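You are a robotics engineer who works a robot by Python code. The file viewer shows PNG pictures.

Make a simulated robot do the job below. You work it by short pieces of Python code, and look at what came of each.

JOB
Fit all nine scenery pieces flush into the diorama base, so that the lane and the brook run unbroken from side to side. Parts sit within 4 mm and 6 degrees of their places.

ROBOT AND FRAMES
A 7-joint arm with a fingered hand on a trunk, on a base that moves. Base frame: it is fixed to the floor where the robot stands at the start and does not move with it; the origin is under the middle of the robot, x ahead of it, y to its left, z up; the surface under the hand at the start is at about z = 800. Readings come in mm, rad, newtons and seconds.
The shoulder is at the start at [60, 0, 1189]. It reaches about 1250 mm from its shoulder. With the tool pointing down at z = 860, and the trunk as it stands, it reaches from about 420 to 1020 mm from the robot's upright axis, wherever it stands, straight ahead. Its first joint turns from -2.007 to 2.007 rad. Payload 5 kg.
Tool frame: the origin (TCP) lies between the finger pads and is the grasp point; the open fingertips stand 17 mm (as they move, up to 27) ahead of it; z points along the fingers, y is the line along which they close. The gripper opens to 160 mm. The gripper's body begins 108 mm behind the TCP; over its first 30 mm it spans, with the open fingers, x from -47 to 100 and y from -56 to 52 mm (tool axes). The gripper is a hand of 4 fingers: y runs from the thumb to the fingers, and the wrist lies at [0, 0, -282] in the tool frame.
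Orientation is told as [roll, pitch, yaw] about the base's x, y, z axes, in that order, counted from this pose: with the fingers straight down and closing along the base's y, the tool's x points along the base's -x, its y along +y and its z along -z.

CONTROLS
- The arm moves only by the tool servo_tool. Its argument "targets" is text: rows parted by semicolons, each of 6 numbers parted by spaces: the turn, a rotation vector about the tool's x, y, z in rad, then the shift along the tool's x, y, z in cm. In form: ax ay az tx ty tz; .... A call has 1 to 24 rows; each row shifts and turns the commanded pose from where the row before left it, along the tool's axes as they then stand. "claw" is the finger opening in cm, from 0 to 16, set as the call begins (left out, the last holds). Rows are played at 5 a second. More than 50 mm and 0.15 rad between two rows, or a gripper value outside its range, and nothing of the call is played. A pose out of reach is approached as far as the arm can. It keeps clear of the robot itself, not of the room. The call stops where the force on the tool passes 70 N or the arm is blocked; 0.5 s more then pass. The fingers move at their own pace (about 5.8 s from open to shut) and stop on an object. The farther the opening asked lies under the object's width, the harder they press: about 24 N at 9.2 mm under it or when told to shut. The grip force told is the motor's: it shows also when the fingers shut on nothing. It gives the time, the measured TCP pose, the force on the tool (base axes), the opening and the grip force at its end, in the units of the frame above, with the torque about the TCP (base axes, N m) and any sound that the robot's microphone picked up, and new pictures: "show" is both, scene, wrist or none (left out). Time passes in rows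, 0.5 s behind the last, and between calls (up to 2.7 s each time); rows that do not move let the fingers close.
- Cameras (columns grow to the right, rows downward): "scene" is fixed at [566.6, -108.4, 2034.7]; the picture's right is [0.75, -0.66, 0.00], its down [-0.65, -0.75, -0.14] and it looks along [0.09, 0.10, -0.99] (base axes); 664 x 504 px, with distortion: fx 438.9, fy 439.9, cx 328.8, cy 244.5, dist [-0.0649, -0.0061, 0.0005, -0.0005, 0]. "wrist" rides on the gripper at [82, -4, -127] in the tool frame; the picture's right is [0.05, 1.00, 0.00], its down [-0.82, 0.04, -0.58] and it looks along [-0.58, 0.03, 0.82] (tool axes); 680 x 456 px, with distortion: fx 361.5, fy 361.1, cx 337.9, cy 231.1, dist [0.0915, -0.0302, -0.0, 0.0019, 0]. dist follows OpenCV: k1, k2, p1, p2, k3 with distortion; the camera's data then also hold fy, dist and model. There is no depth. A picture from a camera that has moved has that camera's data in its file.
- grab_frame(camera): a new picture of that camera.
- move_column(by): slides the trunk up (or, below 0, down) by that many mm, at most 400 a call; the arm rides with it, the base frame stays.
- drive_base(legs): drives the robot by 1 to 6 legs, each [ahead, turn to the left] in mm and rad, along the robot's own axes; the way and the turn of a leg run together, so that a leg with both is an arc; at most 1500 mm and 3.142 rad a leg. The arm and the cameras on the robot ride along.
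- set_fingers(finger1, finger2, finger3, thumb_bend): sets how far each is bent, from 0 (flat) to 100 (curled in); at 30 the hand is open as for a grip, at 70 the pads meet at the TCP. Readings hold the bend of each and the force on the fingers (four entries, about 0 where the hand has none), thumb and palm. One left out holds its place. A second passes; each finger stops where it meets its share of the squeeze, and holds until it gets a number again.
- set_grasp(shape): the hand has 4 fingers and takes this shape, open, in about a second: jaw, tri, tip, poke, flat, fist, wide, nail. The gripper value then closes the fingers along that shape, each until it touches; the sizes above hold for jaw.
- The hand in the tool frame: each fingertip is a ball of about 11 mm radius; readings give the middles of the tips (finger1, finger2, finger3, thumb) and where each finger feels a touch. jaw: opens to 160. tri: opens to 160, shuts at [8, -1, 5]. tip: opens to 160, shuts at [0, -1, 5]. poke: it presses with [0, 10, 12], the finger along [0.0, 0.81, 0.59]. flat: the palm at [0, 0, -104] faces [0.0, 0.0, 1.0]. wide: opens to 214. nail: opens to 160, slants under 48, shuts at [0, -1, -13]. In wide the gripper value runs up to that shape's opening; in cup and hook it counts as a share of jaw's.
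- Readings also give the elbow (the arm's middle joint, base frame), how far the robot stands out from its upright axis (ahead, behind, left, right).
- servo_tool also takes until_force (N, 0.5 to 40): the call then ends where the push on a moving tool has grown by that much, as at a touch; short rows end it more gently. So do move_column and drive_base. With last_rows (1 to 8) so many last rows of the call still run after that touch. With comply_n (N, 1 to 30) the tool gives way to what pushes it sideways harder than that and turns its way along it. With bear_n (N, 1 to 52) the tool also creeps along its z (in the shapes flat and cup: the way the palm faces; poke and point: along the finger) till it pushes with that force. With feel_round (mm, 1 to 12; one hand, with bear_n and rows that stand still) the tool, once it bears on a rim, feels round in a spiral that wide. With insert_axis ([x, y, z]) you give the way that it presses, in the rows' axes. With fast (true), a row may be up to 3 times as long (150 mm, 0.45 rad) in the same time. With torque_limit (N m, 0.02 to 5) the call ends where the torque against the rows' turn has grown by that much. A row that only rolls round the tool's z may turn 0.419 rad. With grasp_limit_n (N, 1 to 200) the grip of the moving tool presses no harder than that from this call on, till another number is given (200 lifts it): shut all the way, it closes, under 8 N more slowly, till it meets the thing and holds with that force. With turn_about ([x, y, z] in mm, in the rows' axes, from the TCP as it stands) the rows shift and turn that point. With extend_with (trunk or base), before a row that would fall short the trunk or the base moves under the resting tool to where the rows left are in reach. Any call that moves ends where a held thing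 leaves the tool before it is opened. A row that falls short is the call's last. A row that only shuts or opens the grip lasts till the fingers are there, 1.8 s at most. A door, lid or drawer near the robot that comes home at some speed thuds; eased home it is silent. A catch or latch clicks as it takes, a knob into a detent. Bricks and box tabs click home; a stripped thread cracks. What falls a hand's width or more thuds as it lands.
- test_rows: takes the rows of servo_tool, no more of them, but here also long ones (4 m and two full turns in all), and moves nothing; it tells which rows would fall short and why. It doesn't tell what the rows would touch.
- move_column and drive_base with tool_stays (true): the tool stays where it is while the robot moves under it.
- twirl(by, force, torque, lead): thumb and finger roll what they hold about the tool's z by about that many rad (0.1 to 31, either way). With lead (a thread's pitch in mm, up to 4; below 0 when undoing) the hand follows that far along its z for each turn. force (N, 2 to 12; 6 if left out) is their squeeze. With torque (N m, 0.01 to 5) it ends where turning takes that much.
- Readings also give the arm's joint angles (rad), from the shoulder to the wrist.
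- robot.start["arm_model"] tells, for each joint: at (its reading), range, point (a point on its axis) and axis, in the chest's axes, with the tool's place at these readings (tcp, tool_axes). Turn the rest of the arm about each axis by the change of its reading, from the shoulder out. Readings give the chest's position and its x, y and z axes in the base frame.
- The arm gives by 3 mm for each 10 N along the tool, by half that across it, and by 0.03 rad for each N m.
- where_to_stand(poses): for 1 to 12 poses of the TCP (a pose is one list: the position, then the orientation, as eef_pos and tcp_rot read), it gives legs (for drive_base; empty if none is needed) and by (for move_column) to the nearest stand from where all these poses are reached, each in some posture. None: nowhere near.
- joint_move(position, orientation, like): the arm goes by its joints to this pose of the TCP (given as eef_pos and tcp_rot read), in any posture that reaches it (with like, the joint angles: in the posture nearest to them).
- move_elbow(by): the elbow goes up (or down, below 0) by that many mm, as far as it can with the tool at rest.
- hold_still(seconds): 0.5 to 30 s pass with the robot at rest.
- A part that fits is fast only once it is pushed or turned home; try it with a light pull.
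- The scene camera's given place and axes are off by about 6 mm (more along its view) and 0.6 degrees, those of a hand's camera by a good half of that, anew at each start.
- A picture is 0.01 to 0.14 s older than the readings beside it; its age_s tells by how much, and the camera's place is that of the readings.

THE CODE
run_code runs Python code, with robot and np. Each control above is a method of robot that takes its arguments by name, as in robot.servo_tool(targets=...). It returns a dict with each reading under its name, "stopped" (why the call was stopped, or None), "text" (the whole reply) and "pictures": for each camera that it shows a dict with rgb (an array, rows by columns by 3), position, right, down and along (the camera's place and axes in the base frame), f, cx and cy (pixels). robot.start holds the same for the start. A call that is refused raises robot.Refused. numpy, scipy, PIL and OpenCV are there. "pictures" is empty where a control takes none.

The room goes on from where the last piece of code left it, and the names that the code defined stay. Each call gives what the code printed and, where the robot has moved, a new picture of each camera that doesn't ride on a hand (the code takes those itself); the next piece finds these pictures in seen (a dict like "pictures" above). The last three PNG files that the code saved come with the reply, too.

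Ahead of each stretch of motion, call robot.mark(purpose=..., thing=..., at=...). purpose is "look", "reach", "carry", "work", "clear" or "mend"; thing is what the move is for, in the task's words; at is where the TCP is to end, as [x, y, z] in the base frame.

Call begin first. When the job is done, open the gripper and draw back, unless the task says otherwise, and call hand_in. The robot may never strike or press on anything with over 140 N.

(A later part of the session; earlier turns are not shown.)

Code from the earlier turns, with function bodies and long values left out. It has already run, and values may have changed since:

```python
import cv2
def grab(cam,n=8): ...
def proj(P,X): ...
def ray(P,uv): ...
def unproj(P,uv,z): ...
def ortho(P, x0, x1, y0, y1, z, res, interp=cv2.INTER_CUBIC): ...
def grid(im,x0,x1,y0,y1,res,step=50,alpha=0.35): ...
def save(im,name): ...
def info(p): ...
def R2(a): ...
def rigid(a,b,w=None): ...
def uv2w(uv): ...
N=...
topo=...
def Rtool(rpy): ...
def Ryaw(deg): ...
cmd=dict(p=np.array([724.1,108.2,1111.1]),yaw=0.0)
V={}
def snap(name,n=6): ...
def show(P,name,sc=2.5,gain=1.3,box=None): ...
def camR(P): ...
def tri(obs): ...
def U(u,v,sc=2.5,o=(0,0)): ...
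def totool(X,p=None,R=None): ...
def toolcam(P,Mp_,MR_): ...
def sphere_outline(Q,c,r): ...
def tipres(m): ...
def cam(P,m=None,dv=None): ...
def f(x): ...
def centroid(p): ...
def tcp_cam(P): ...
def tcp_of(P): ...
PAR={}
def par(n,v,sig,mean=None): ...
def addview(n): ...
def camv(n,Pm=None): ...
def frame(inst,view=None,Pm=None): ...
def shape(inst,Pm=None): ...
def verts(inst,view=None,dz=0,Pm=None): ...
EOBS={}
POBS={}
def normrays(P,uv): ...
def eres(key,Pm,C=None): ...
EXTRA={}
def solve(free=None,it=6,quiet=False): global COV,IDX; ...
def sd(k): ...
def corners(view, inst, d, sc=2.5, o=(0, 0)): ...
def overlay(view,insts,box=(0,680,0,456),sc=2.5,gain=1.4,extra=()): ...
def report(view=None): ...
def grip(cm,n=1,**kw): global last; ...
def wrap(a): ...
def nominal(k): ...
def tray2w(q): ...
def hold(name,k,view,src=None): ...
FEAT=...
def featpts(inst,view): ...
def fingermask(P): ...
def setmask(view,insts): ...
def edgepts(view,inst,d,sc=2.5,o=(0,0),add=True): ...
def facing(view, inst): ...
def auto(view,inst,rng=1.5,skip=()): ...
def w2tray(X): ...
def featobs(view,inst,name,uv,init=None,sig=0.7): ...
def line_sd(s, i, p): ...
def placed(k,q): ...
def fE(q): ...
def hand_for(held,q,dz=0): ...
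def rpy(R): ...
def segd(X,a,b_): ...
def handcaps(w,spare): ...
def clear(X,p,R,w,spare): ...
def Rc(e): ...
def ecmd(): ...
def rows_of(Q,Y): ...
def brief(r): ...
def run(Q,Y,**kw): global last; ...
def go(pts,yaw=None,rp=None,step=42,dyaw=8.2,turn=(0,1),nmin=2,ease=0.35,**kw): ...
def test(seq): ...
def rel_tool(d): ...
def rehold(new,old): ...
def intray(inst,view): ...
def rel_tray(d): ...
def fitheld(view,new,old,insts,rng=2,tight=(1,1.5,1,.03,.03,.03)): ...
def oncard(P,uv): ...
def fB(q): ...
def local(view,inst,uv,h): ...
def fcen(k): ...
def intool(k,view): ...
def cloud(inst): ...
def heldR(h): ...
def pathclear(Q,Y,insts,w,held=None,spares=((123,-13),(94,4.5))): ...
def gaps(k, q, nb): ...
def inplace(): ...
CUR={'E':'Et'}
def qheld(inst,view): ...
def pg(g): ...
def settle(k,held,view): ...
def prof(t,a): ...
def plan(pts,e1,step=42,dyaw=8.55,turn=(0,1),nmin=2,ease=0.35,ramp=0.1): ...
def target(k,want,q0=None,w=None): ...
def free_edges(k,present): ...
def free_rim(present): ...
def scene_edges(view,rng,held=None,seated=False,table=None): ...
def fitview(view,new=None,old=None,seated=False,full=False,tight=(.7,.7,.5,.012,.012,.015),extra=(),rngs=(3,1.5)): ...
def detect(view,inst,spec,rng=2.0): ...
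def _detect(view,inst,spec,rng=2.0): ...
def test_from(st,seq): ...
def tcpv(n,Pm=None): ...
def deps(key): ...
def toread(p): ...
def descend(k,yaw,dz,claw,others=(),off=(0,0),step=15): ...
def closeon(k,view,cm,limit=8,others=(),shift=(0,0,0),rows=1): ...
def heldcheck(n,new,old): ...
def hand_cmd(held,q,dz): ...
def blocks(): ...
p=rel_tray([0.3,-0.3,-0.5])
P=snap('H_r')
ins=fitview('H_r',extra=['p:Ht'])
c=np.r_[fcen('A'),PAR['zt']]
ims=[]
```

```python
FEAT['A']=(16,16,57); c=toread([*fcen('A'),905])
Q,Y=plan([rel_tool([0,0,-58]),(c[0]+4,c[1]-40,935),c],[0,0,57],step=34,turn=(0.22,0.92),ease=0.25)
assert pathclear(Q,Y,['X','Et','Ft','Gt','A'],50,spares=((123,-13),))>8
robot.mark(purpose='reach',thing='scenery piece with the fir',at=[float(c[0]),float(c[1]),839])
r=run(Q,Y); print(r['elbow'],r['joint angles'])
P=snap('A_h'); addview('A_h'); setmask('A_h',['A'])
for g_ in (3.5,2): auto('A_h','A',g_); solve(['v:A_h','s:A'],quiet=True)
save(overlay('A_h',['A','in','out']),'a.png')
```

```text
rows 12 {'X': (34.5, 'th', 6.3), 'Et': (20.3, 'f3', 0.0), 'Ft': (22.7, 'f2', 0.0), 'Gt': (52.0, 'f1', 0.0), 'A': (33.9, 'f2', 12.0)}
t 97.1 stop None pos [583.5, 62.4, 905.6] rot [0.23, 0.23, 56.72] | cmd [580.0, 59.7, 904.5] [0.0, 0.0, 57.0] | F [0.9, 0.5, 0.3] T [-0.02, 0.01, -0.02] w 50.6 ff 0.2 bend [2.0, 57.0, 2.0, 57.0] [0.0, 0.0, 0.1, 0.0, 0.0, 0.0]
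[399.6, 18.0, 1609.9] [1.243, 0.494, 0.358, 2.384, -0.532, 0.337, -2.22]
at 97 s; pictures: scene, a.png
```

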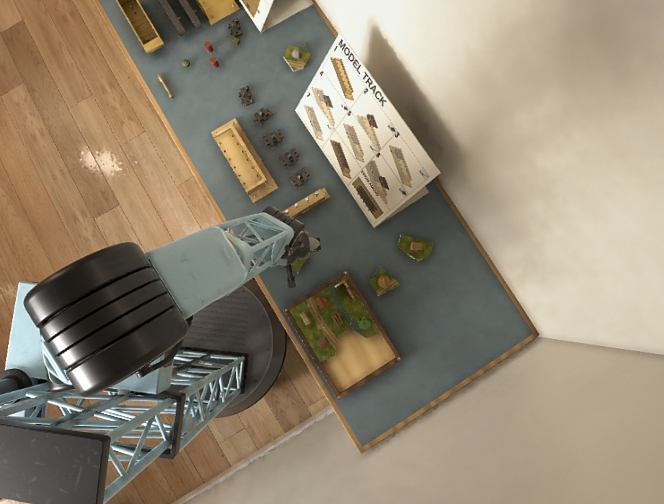

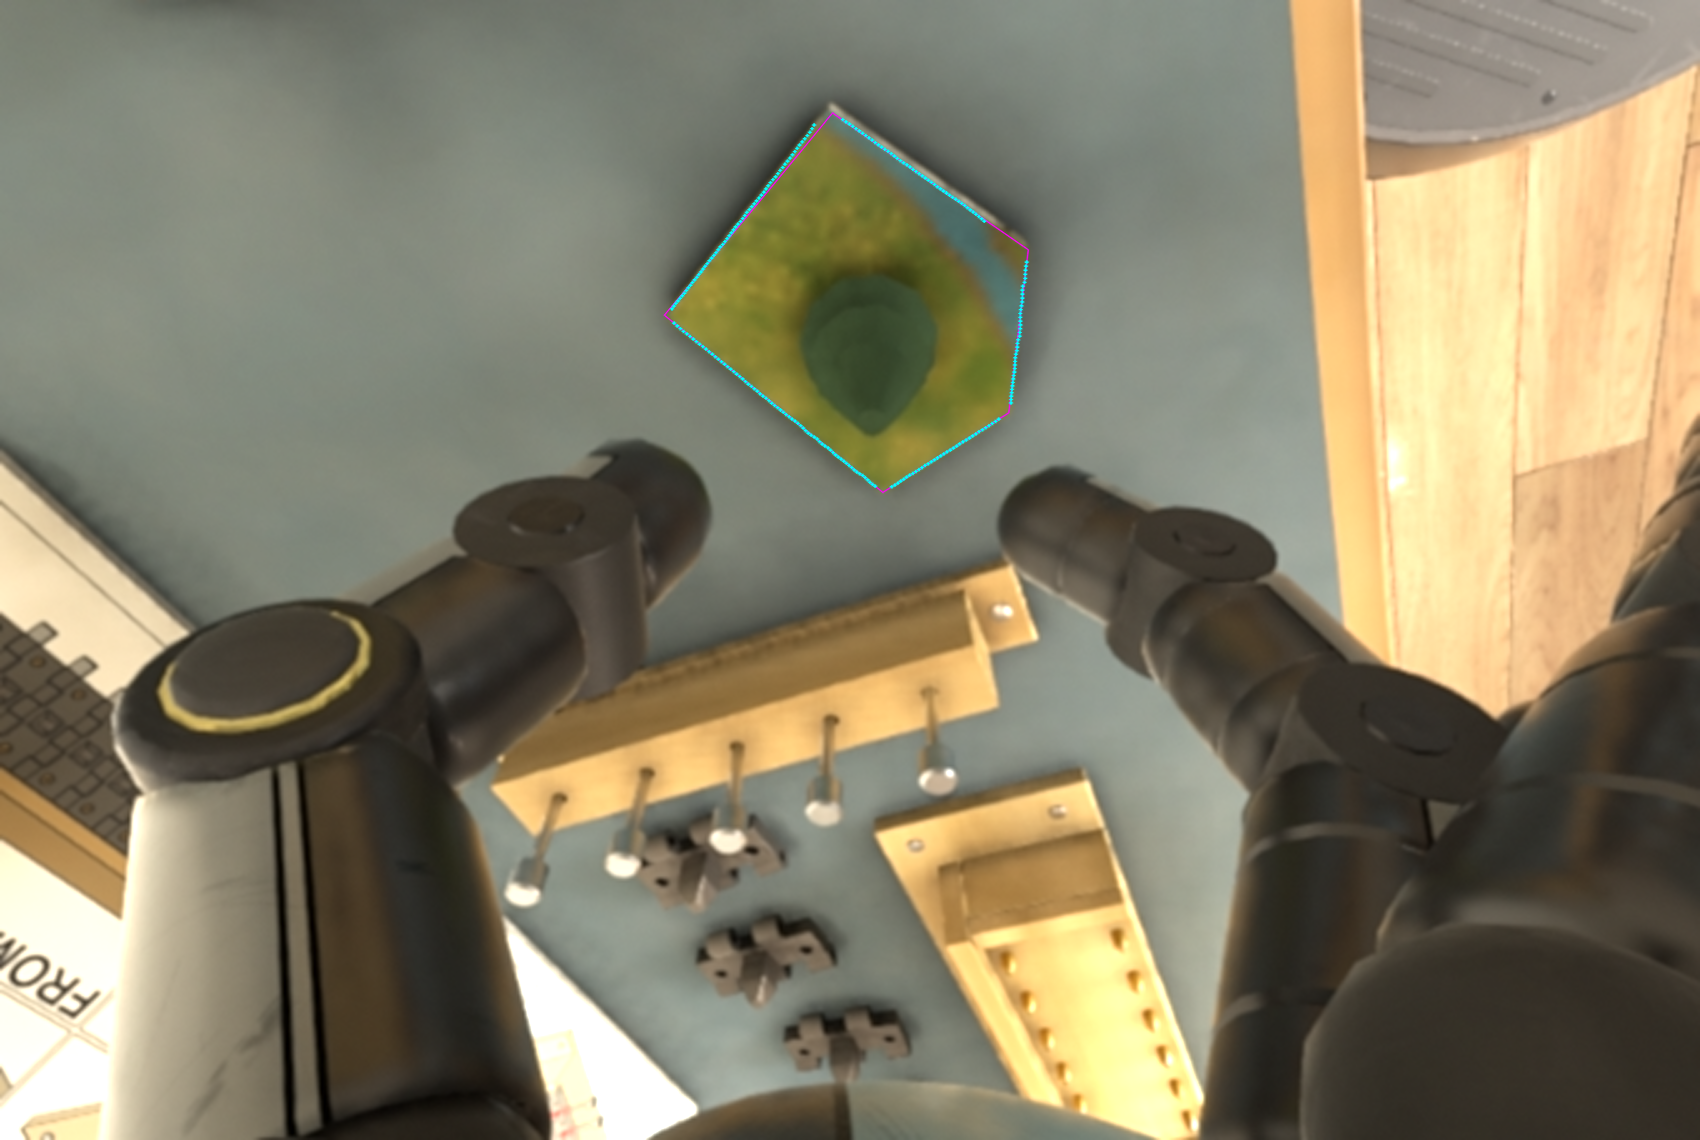

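```python
for key in list(EOBS):
    if key[1]=='A' and key[0]!='A_h': EOBS[key]['w']=EOBS[key]['w']*0.4
corners('A_h','A',{0:(882,491),1:(667,316),2:(829,113),3:(1029,251),4:(1010,412)}); solve(['v:A_h','s:A','p:A'],quiet=True)
for g_ in (2,1.5): auto('A_h','A',g_); solve(['v:A_h','s:A','p:A','ep'],quiet=True)
report(['A_h']); print(info(shape('A')),centroid(shape('A')),local('A_h','A',[U(872,424)],56),PAR['v:A_h'],tcpv('A_h')[0]-cmd['p'])
d=descend('A',57,28.8,4.2,off=(-0.5,-0.5),step=14)
```

```text
('A_h', 'A') 0:-0.04(70) 1:-0.42(64) 2:-0.03(48) 3:-0.11(39) 4:-0.01(35)
v0<102> 76.2 v1<89> 62.3 v2<101> 55.7 v3<122> 42.3 v4<126> 41.7 [-0.16750568 -0.0845577 ] [[0.2, 0.6]] [ 0.82644152 -0.60205554 -0.66986828 -0.00046316 -0.00051829 -0.00011978] [4.07604244 2.10474652 0.29189218]
t 99.1 stop None pos [579.6, 58.3, 839.2] rot [0.29, 0.17, 56.72] | cmd [579.4, 59.2, 838.5] [0.0, 0.0, 57.0] | F [0.6, -0.4, -0.1] T [0.01, -0.02, -0.01] w 42.4 ff 0.1 bend [1.0, 60.0, 2.0, 60.0] [0.0, 0.0, 0.0, 0.0, 0.0, 0.1]
('A_l', 'A') 0:-0.09(7) 1:0.11(77) 2:-0.12(78) 3:0.10(19) 4:-0.10(23)
centre in tool [ 0.18  1.17 28.49]
at 99 s; pictures: scene, a.png
```

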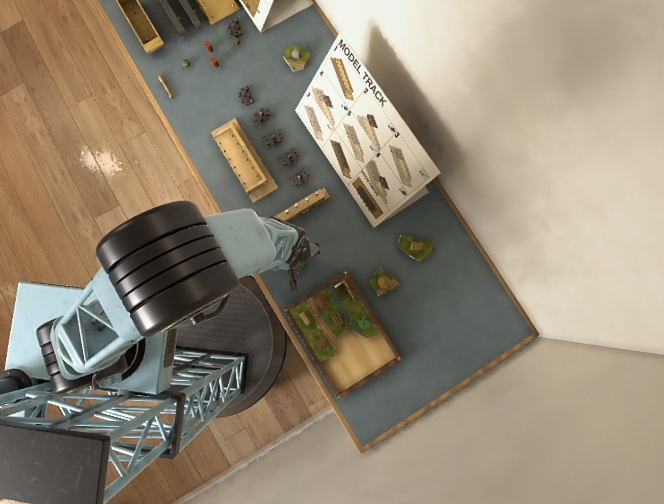

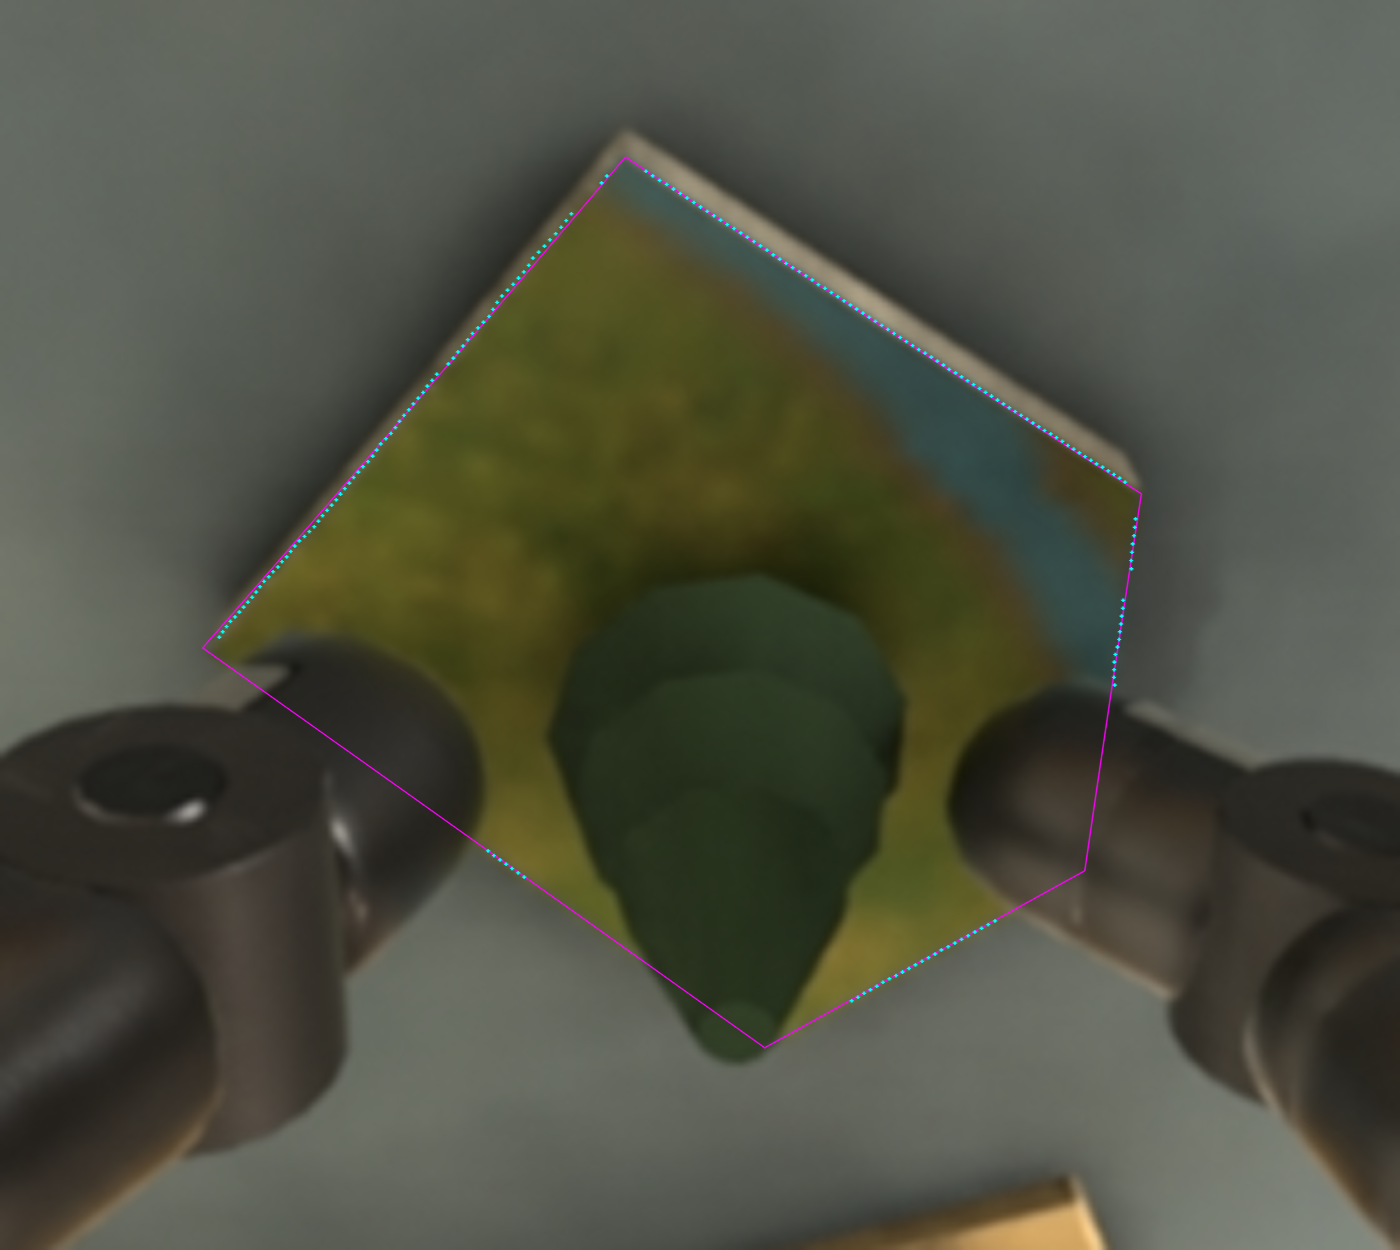

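```python
closeon('A','A_l',1.2,limit=8)
# layout: neighbouring edges are parallel and a common gap apart
for k in 'ABCDEFGHI': par('q:'+k,nominal(k),[10,10,.1])
par('gap',[0.4,0.3],[1,1])
def lay(Pm,k):
    s=lambda m:(Pm['s:'+m].reshape(-1,2) if m=='X' else Pm['s:'+m].reshape(-1,2)@R2(Pm['q:'+m][2]).T+Pm['q:'+m][:2])
    sk=s(k); t=topo[k]; w,h,_=Pm['dim']; g,gw=Pm['gap']; out=[]
    for i in range(len(t)):
        a,b_=t[i],t[(i+1)%len(t)]; pts=sk[[i,(i+1)%len(t)]]; na,nb_=N[a],N[b_]
        if na[0]==nb_[0]==0: d=-pts[:,1]-gw
        elif na[0]==nb_[0]==264: d=pts[:,1]+w-gw
        elif na[1]==nb_[1]==0: d=-pts[:,0]-gw
        elif na[1]==nb_[1]==182: d=pts[:,0]+h-gw
        else:
            m=[m for m in topo if m!=k and a in topo[m] and b_ in topo[m]][0]
            if m<k: continue
            d=line_sd(s(m),topo[m].index(b_),pts)-g
        out+=[d.mean()/0.25,(d[0]-d[1])/0.12]
    return np.array(out)
for k in topo:
    nbs=[m for m in topo if m>=k and len(set(topo[m])&set(topo[k]))>=2]
    if len(lay(PAR,k)): EXTRA['lay'+k]=(['dim','gap']+['s:'+m for m in nbs]+['q:'+m for m in nbs],lambda Pm,k=k:lay(Pm,k))
solve(['q:'+k for k in 'ABCDEFGHI']+['s:I','gap'],quiet=True); solve(it=3)
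print(PAR['gap'],PAR['dim'],PAR['zr'])
for k in topo: print(k,lay(PAR,k).round(1))
for k in CUR: print(k,(PAR['p:'+CUR[k]]-PAR['q:'+k]).round(3),pg(gaps(k,PAR['p:'+CUR[k]],inplace())))
```

```text
t 100.4 stop None pos [579.5, 58.0, 839.3] rot [0.23, 0.11, 56.67] | cmd [579.4, 59.2, 838.5] [0.0, 0.0, 57.0] | F [0.1, 0.3, 1.2] T [-0.01, 0.05, -0.02] w 24.5 ff 7.5 bend [14.0, 65.0, 14.0, 64.0] [0.0, 6.2, 0.0, 0.0, 6.2, 0.0]
[0.0, 6.2, 0.0, 0.0, 6.2, 0.0] [[29.9, 111.4, -3.9], [0.1, 21.7, 6.6], [-29.7, 110.7, -4.7], [0.5, -24.3, 3.7]]
['mean force: [0.12, 0.05, -0.06]', 'fingertips: [[29.9, 111.4, -3.9], [0.1, 21.7, 6.6], [-29.7, 110.7, -4.7], [0.5, -24.3, 3.7]]', 'touch: [-, [-0.6, 14.2, 6.2], -, [0.8, -13.6, 2.9]]']
('A_g', 'Ah') 1:0.08(79) 2:-0.05(57) 3:0.03(23) 4:-0.00(14)
[-0.26209935 -0.41877131 28.62870827] [ -0.31047225  -0.2819015  -40.10449597]
cost 530.9 mount [ 3.5994 -1.4733 -4.7959  0.0059 -0.0044  0.0017] zt [810.1] th [8.4] zb [823.8]
[0.85826003 0.29981516] [260.03976694 179.6976052   11.70297359] [823.36453049]
A [ 0.4  0.1  0.2 -0.2  0.5  0.  -0.1 -0.   0.4  0.2]
B [-0.6  0.1  0.2  0.4 -0.6 -0.3 -0.  -0.1  0.1 -0.1]
C [ 0.4 -0.1  0.6  0.2  0.1  0. ]
D [ 0.4  0.   0.7  0.1 -0.2  0.   0.3  0.1]
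E [-0.9 -0.2  1.3 -0.1  0.9  0.1]
F [-0.4 -0.2 -0.1  0.   0.2 -0.1  1.3  0.2]
G [-1.2 -0.2 -1.4  0. ]
H [-1.2  0.  -0.2 -0.  -0.9 -0. ]
I []
X [-0. -0. -0.  0.]
E [0.415 0.491 0.005] {'X': [0.53, 0.3], 'F': [0.13, -0.03], 'B': [1.2, 0.95], 'left': [0.22, -0.16]}
B [0.138 0.016 0.001] {'front': [0.36, 0.23], 'left': [0.39, 0.27], 'E': [0.95, 1.2], 'F': [0.2, 0.21], 'G': [-0.44, 0.01]}
F [0.393 1.636 0.002] {'G': [1.27, 1.73], 'B': [0.21, 0.19], 'E': [-0.03, 0.13], 'X': [-0.5, -0.59], 'H': [-0.38, -0.07]}
G [-0.116  1.053  0.009] {'F': [1.73, 1.27], 'front': [0.23, -0.5], 'B': [0.02, -0.43]}
H [-0.392  2.409  0.008] {'F': [-0.08, -0.38], 'X': [-1.61, -1.86], 'back': [0.83, 0.08]}
at 100 s; pictures: scene, b.png
```

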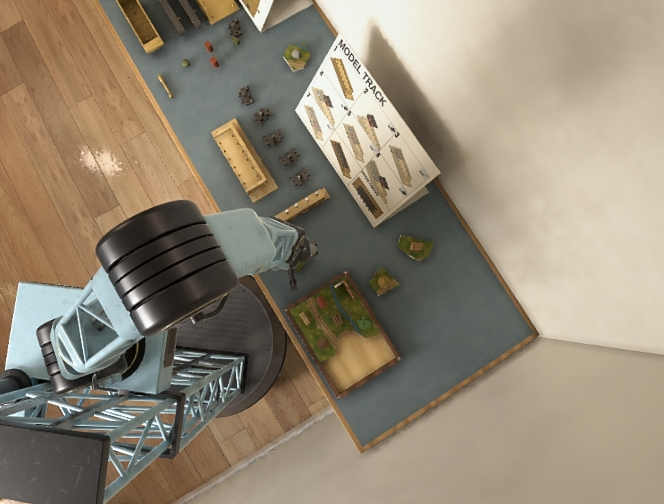

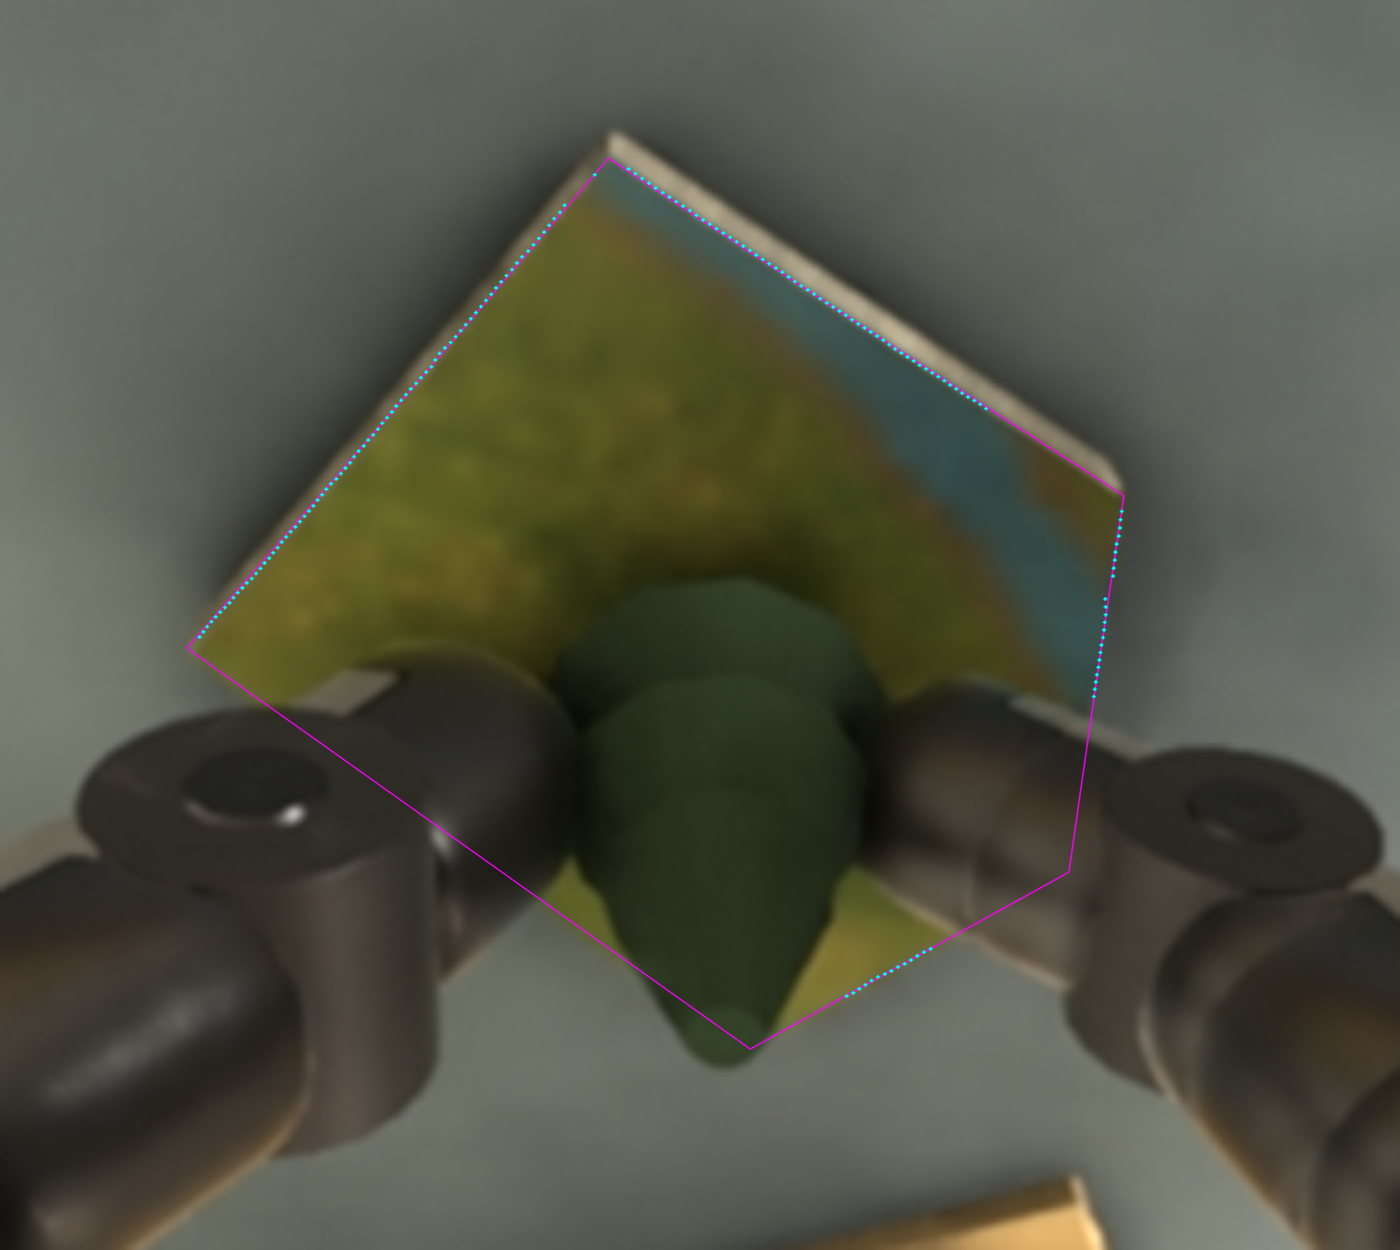

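```python
qA=target('A',dict(back=0,right=0))
p,e=hand_cmd('Ah',qA,0); print(p,e,{i:min(min(clear(cloud(i),p,Rc(e),40,sp).values()) for sp in [(94,4.5),(123,-13)]) for i in ['Ht','Ft','Gt']})
p,e=hand_cmd('Ah',qA+[-6,2,0],15); e[:2]=[-0.2,-0.2]
Q,Y=plan([cmd['p']+[0,0,110],(565,-100,955),(p[0],p[1]+2,958),(p[0],p[1],915),p],e,step=36,turn=(0.15,0.75),ease=0.22)
assert pathclear(Q,Y,['X','Et','Bt','Ft','Gt','Ht'],25,'Ah')>8 and len(Q)<=25
robot.mark(purpose='carry',thing='scenery piece with the fir',at=[float(v) for v in hand_cmd('Ah',qA,0)[0]])
r=run(Q,Y); print(r['elbow'],r['joint angles'])
P=snap('A_p'); addview('A_p'); save(overlay('A_p',['Ah','X','Ht','Ft','Gt','C','D','in','out']),'a.png')
```

```text
A target [ -32.62 -220.86] -0.41 {'back': [0.01, -0.01], 'right': [-0.01, 0.01], 'H': [3.46, 3.77]}
[ 587.25649335 -291.95052479  852.57557041] [ 0.3217539   0.06998678 30.82100892] {'Ht': np.float64(7.5), 'Ft': np.float64(8.6), 'Gt': np.float64(2.7)}
rows 18 {'X': (35.9, 'tile', 7.1), 'Et': (41.5, 'tile', 5.5), 'Bt': (62.4, 'tile', 5.5), 'Ft': (16.1, 'f3', 18.0), 'Gt': (9.6, 'f1', 18.0), 'Ht': (16.1, 'f3', 18.0)}
t 104.4 stop None pos [581.3, -289.9, 869.6] rot [-0.29, -0.06, 30.83] | cmd [581.6, -289.0, 867.6] [-0.2, -0.2, 30.82] | F [0.0, -0.4, -0.6] T [0.01, 0.0, 0.01] w 23.7 ff 8.2 bend [27.0, 65.0, 27.0, 64.0] [0.0, 6.4, 0.0, 0.0, 6.2, 0.0]
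[353.1, -167.4, 1538.4] [1.775, 0.726, 0.295, 1.972, -0.415, 0.497, -2.534]
at 104 s; pictures: scene, a.png
```

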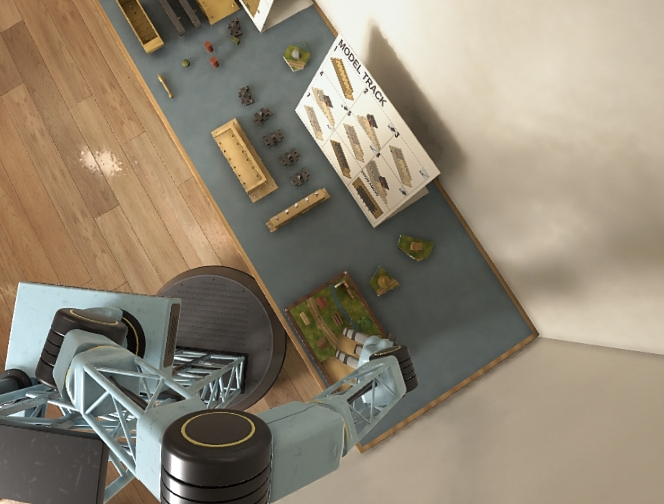

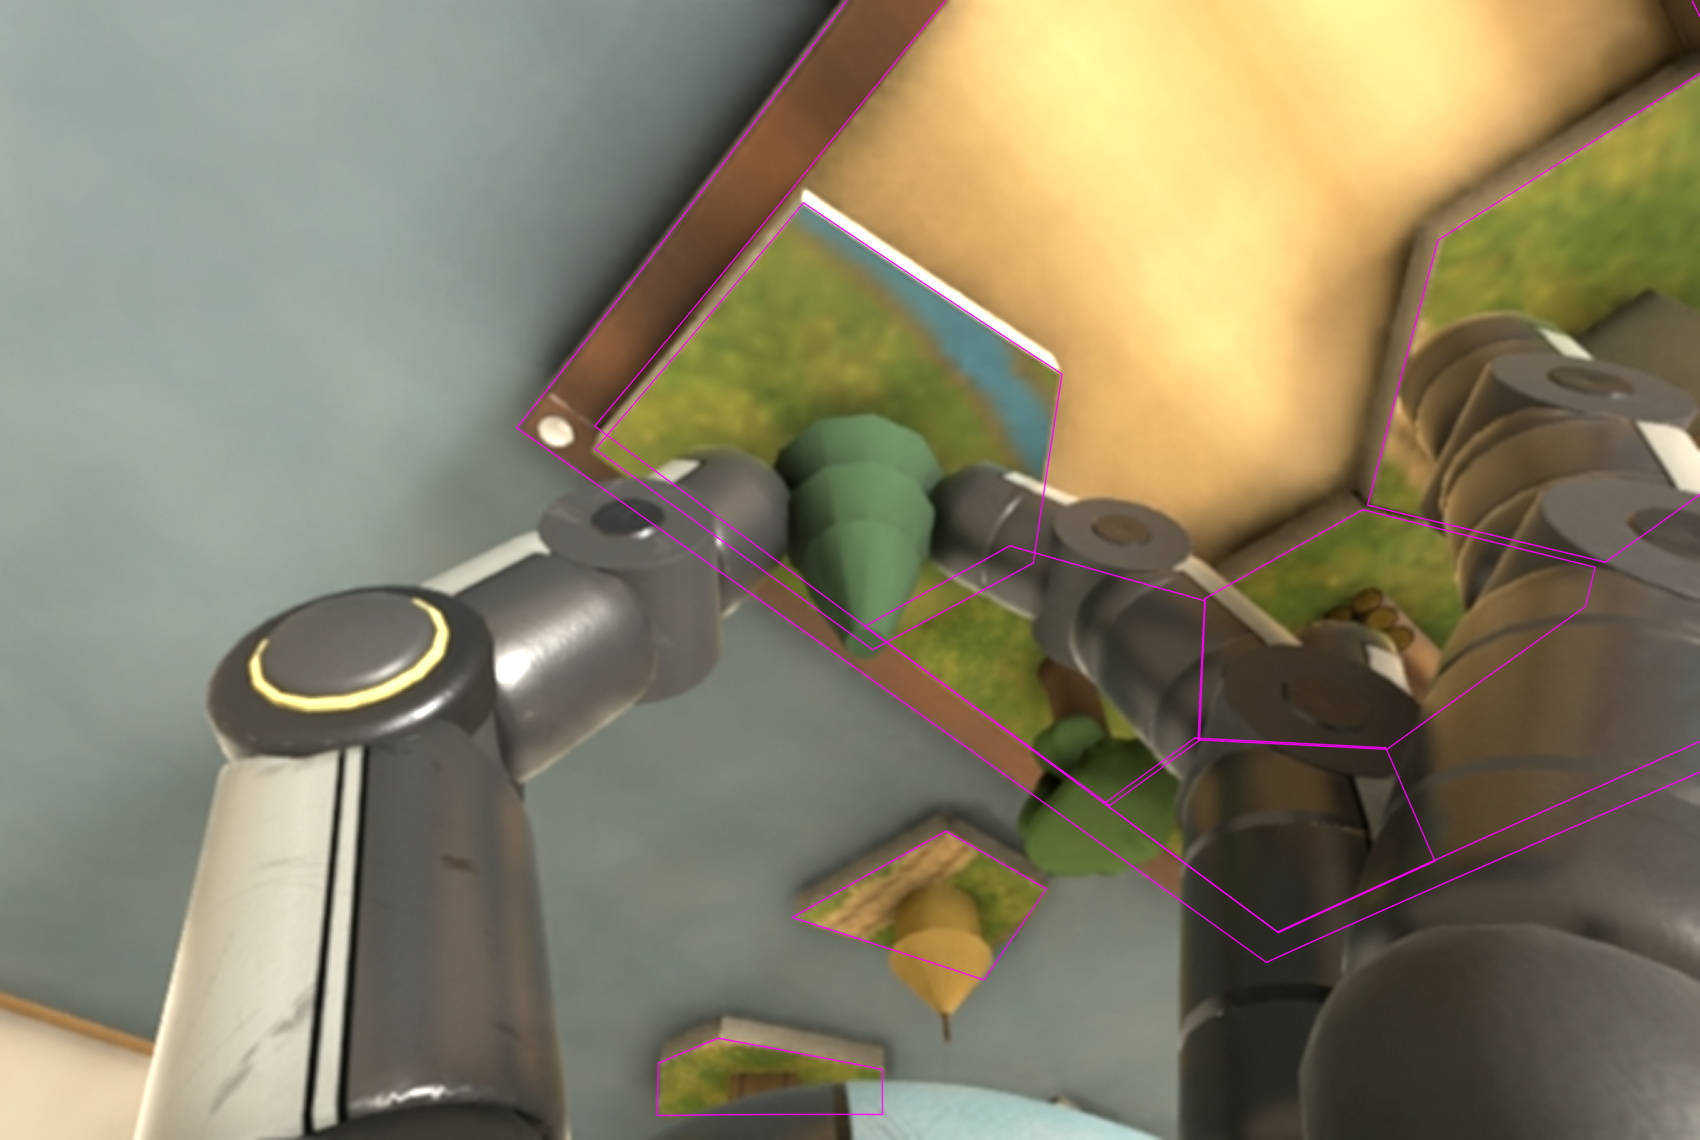

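```python
import inspect
ins=fitview('A_p','Ah2','Ah')
print(ins)
```

```text
('A_p', 'Ft') 5:-0.70(28)
('A_p', 'Gt') 1:0.08(62) 2:0.20(63)
('A_p', 'out') 0:-0.23(61)
('A_p', 'C') 0:-0.18(21) 1:-0.05(39) 2:-0.06(16) 3:-0.24(13)
('A_p', 'D') 0:0.06(9) 1:0.33(9) 2:-0.32(13) 3:0.28(37)
('A_p', 'Ah2') 0:-0.09(4) 3:-0.03(22) 4:0.04(16)
(array([ -37.3004528 , -219.83146203,   16.03059296]), array([-1.17817666, -0.43316218, -0.09126141])) {'back': [4.89, 4.45], 'right': [1.2, 0.87], 'H': [3.46, 3.53]}
tcp-cmd in tray axes [0.56 0.09 0.72] [-0.03  0.19  0.04]
['Et', 'Bt', 'Ft', 'Gt', 'Ht', 'X', 'C', 'D', 'in', 'out', 'Ah2']
at 104 s; pictures: none, as the robot has not moved
```

```python
save(overlay('A_p',ins,(120,560,0,340),3,1.2),'a.png')
print(qA, cmd)
```

```text
[ -32.62040927 -220.86041661   -0.00718948] {'p': array([ 581.64960658, -289.024295  ,  867.57557041]), 'yaw': 30.821008915581167, 'rp': array([-0.2, -0.2])}
at 104 s; pictures: a.png
```

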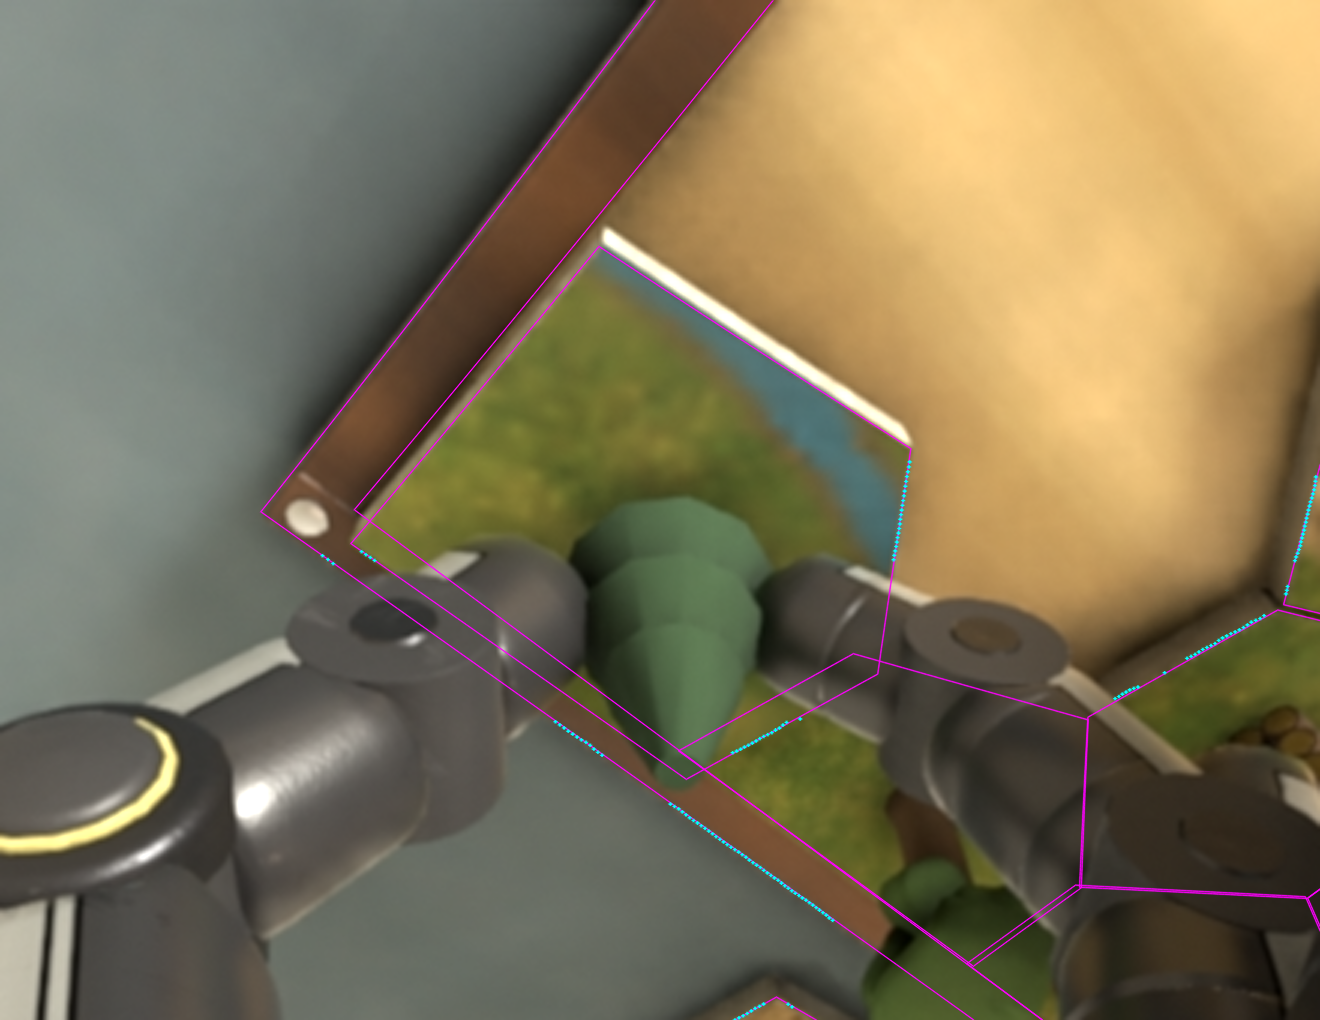

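```python
robot.mark(purpose='carry',thing='scenery piece with the fir',at=[587,-291,852])
r=go([rel_tray([0,1.0,-11]),rel_tray([0.3,1.0,-14]),rel_tray([5.0,-1.0,-14.4]),rel_tray([5.8,-1.7,-15.6])],rp=(0.4,0.0),step=4,ease=0.2)
snap('A_s'); ins=fitview('A_s','Ah3','Ah2',seated=True)
save(overlay('A_s',ins,(120,560,0,340),3,1.2),'a.png'); show(V['A_s'],'b.png',3,1.2,(120,560,0,340))
```

```text
t 106.1 stop None pos [588.5, -290.8, 854.0] rot [0.46, 0.23, 30.71] | cmd [587.1, -291.6, 852.0] [0.4, 0.0, 30.82] | F [-2.5, 0.0, -0.5] T [0.03, 0.06, -0.01] w 23.9 ff 8.0 bend [27.0, 65.0, 27.0, 64.0] [0.1, 7.3, 0.1, 0.1, 6.1, 0.1]
('A_s', 'Ft') 5:0.46(45)
('A_s', 'Gt') 1:-0.05(33) 2:-0.20(44)
('A_s', 'out') 0:0.13(86)
('A_s', 'C') 0:-0.09(23) 1:-0.15(37) 2:-0.04(9) 3:0.33(15)
('A_s', 'D') 1:0.43(4) 2:-0.38(14) 3:0.88(5)
('A_s', 'Ah3') 2:-0.02(78) 3:-0.00(22)
(array([ -32.6568466 , -219.43974963,    1.03737249]), array([-0.79613869, -0.02804938, -0.40907404])) {'back': [0.05, 0.03], 'right': [1.41, 1.43], 'H': [2.08, 2.38]}
tcp-cmd in tray axes [0.56 2.05 1.41] [-0.03  0.11  0.04]
at 106 s; pictures: scene, a.png, b.png
```

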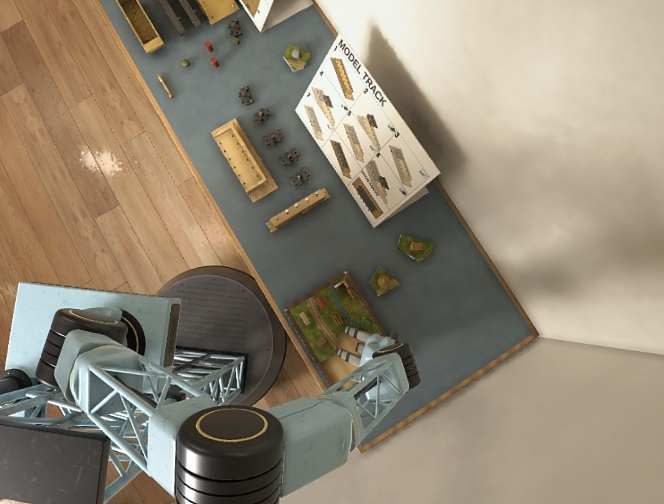

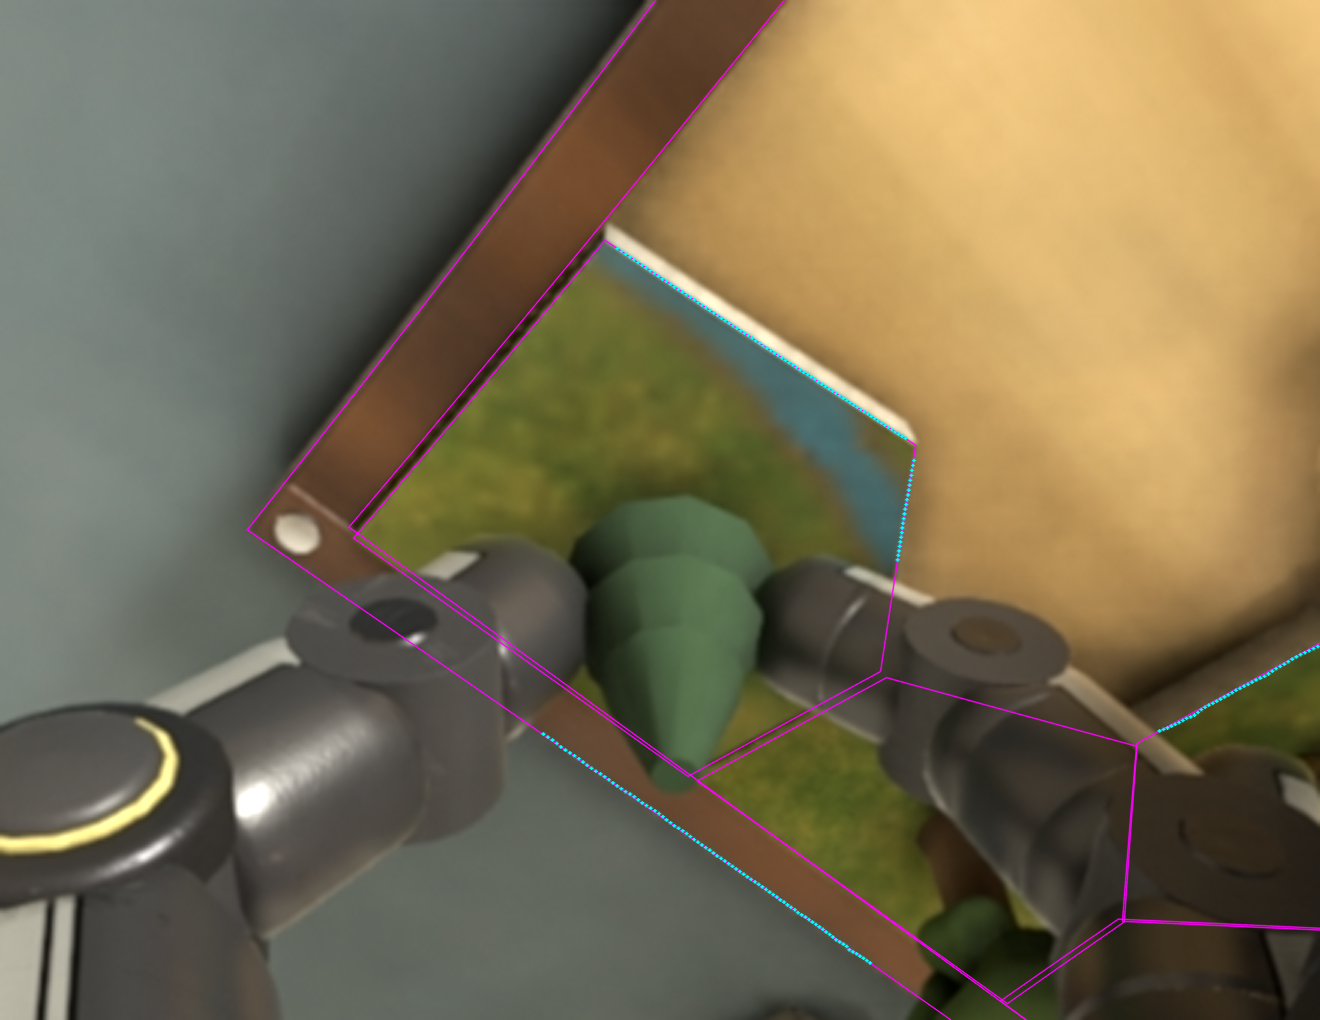

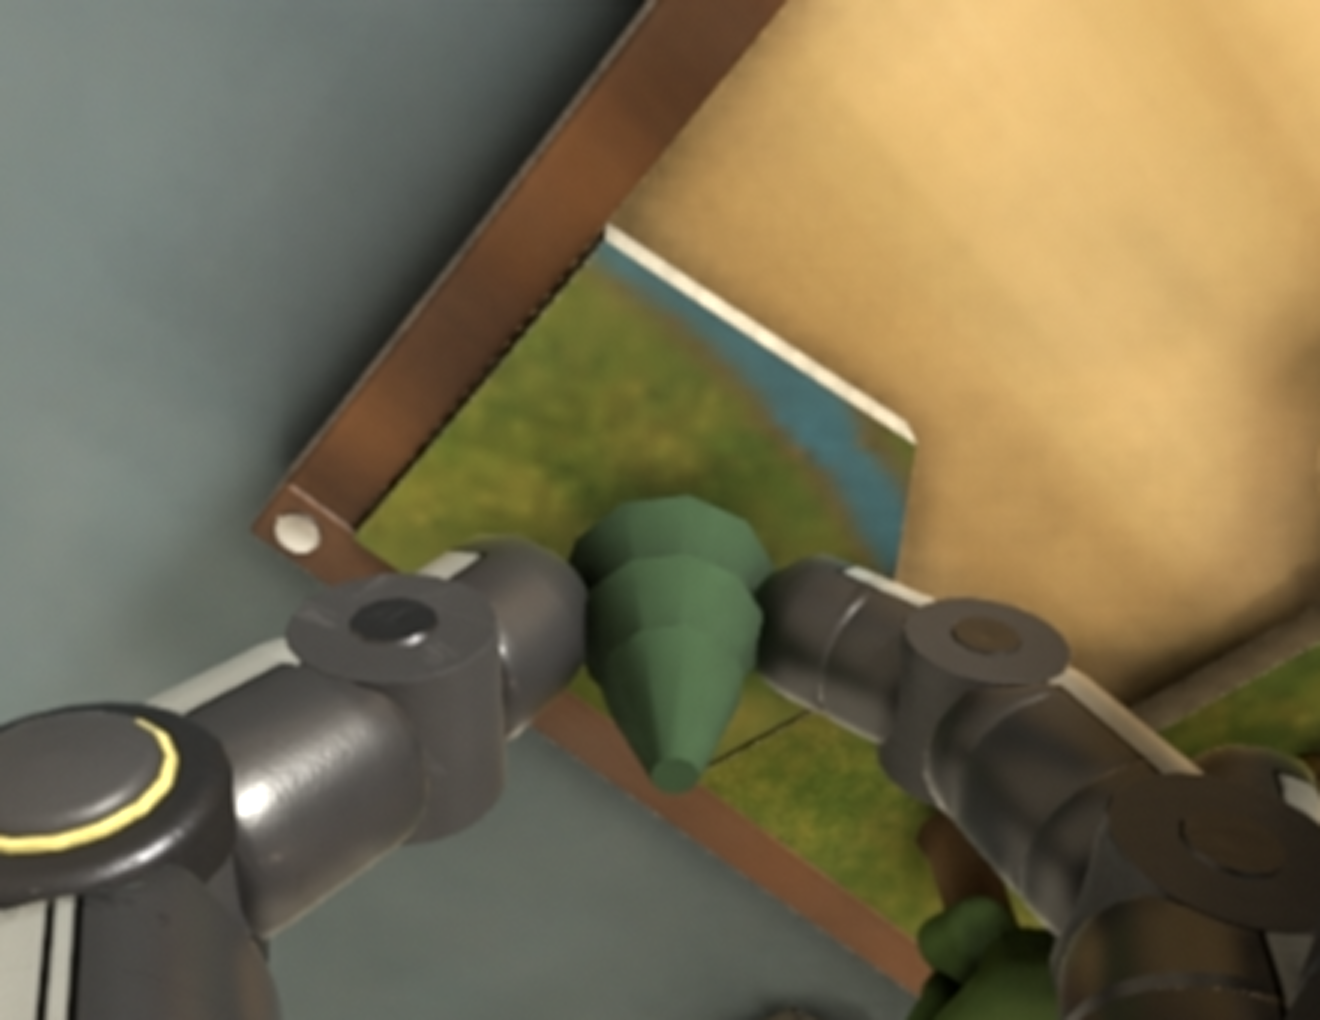

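```python
p=rel_tray([0,-1.3,-0.8]); r=run(np.array([cmd['p'],p]),np.array([ecmd()]*2))
robot.mark(purpose='clear',thing='scenery piece with the fir',at=[587,-292,940])
p=rel_tray([-0.3,0.6,0]); r=run(np.array([cmd['p'],cmd['p'],p,p]),np.array([ecmd()]*4),claw=4.2)
snap('A_r'); settle('A','Ah3','A_s'); ins=fitview('A_r')
for g_ in (2,1.5): scene_edges('A_r',g_); solve(['v:A_r','p:At'],quiet=True)
print(PAR['p:At'],pg(gaps('A',PAR['p:At'],inplace())))
save(overlay('A_r',ins,(120,560,0,340),3,1.2),'a.png'); show(V['A_r'],'b.png',2,1.2)
```

```text
t 106.5 stop None pos [587.7, -291.7, 851.8] rot [0.57, 0.11, 30.77] | cmd [586.9, -292.9, 851.2] [0.4, 0.0, 30.82] | F [-1.2, 3.1, 0.8] T [0.03, 0.02, -0.01] w 23.9 ff 8.0 bend [27.0, 64.0, 27.0, 64.0] [0.0, 7.7, 0.0, 0.0, 5.6, 0.0]
t 108.3 stop None pos [586.3, -292.8, 852.1] rot [0.34, 0.17, 30.77] | cmd [586.7, -292.3, 851.2] [0.4, 0.0, 30.82] | F [-0.3, -0.4, -0.4] T [-0.01, -0.01, -0.02] w 42.4 ff 0.1 bend [2.0, 60.0, 1.0, 59.0] [0.0, 0.1, 0.0, 0.0, 0.0, 0.1]
('A_r', 'Ft') 5:0.55(32)
('A_r', 'Gt') 1:-0.06(46) 2:0.25(41)
('A_r', 'At') 2:-0.15(78) 3:1.11(19)
('A_r', 'out') 0:0.23(94)
('A_r', 'C') 0:0.14(23) 1:0.01(41) 2:-0.40(11) 3:0.42(16)
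('A_r', 'D') 2:0.04(14) 3:0.69(7)
tcp-cmd in tray axes [0.71 1.17 1.07] [-0.16  0.1   0.08]
[ -32.66885602 -220.45606505   -0.00807091] {'back': [0.02, 0.08], 'right': [0.37, 0.44], 'H': [3.06, 3.4]}
at 108 s; pictures: scene, a.png, b.png
```

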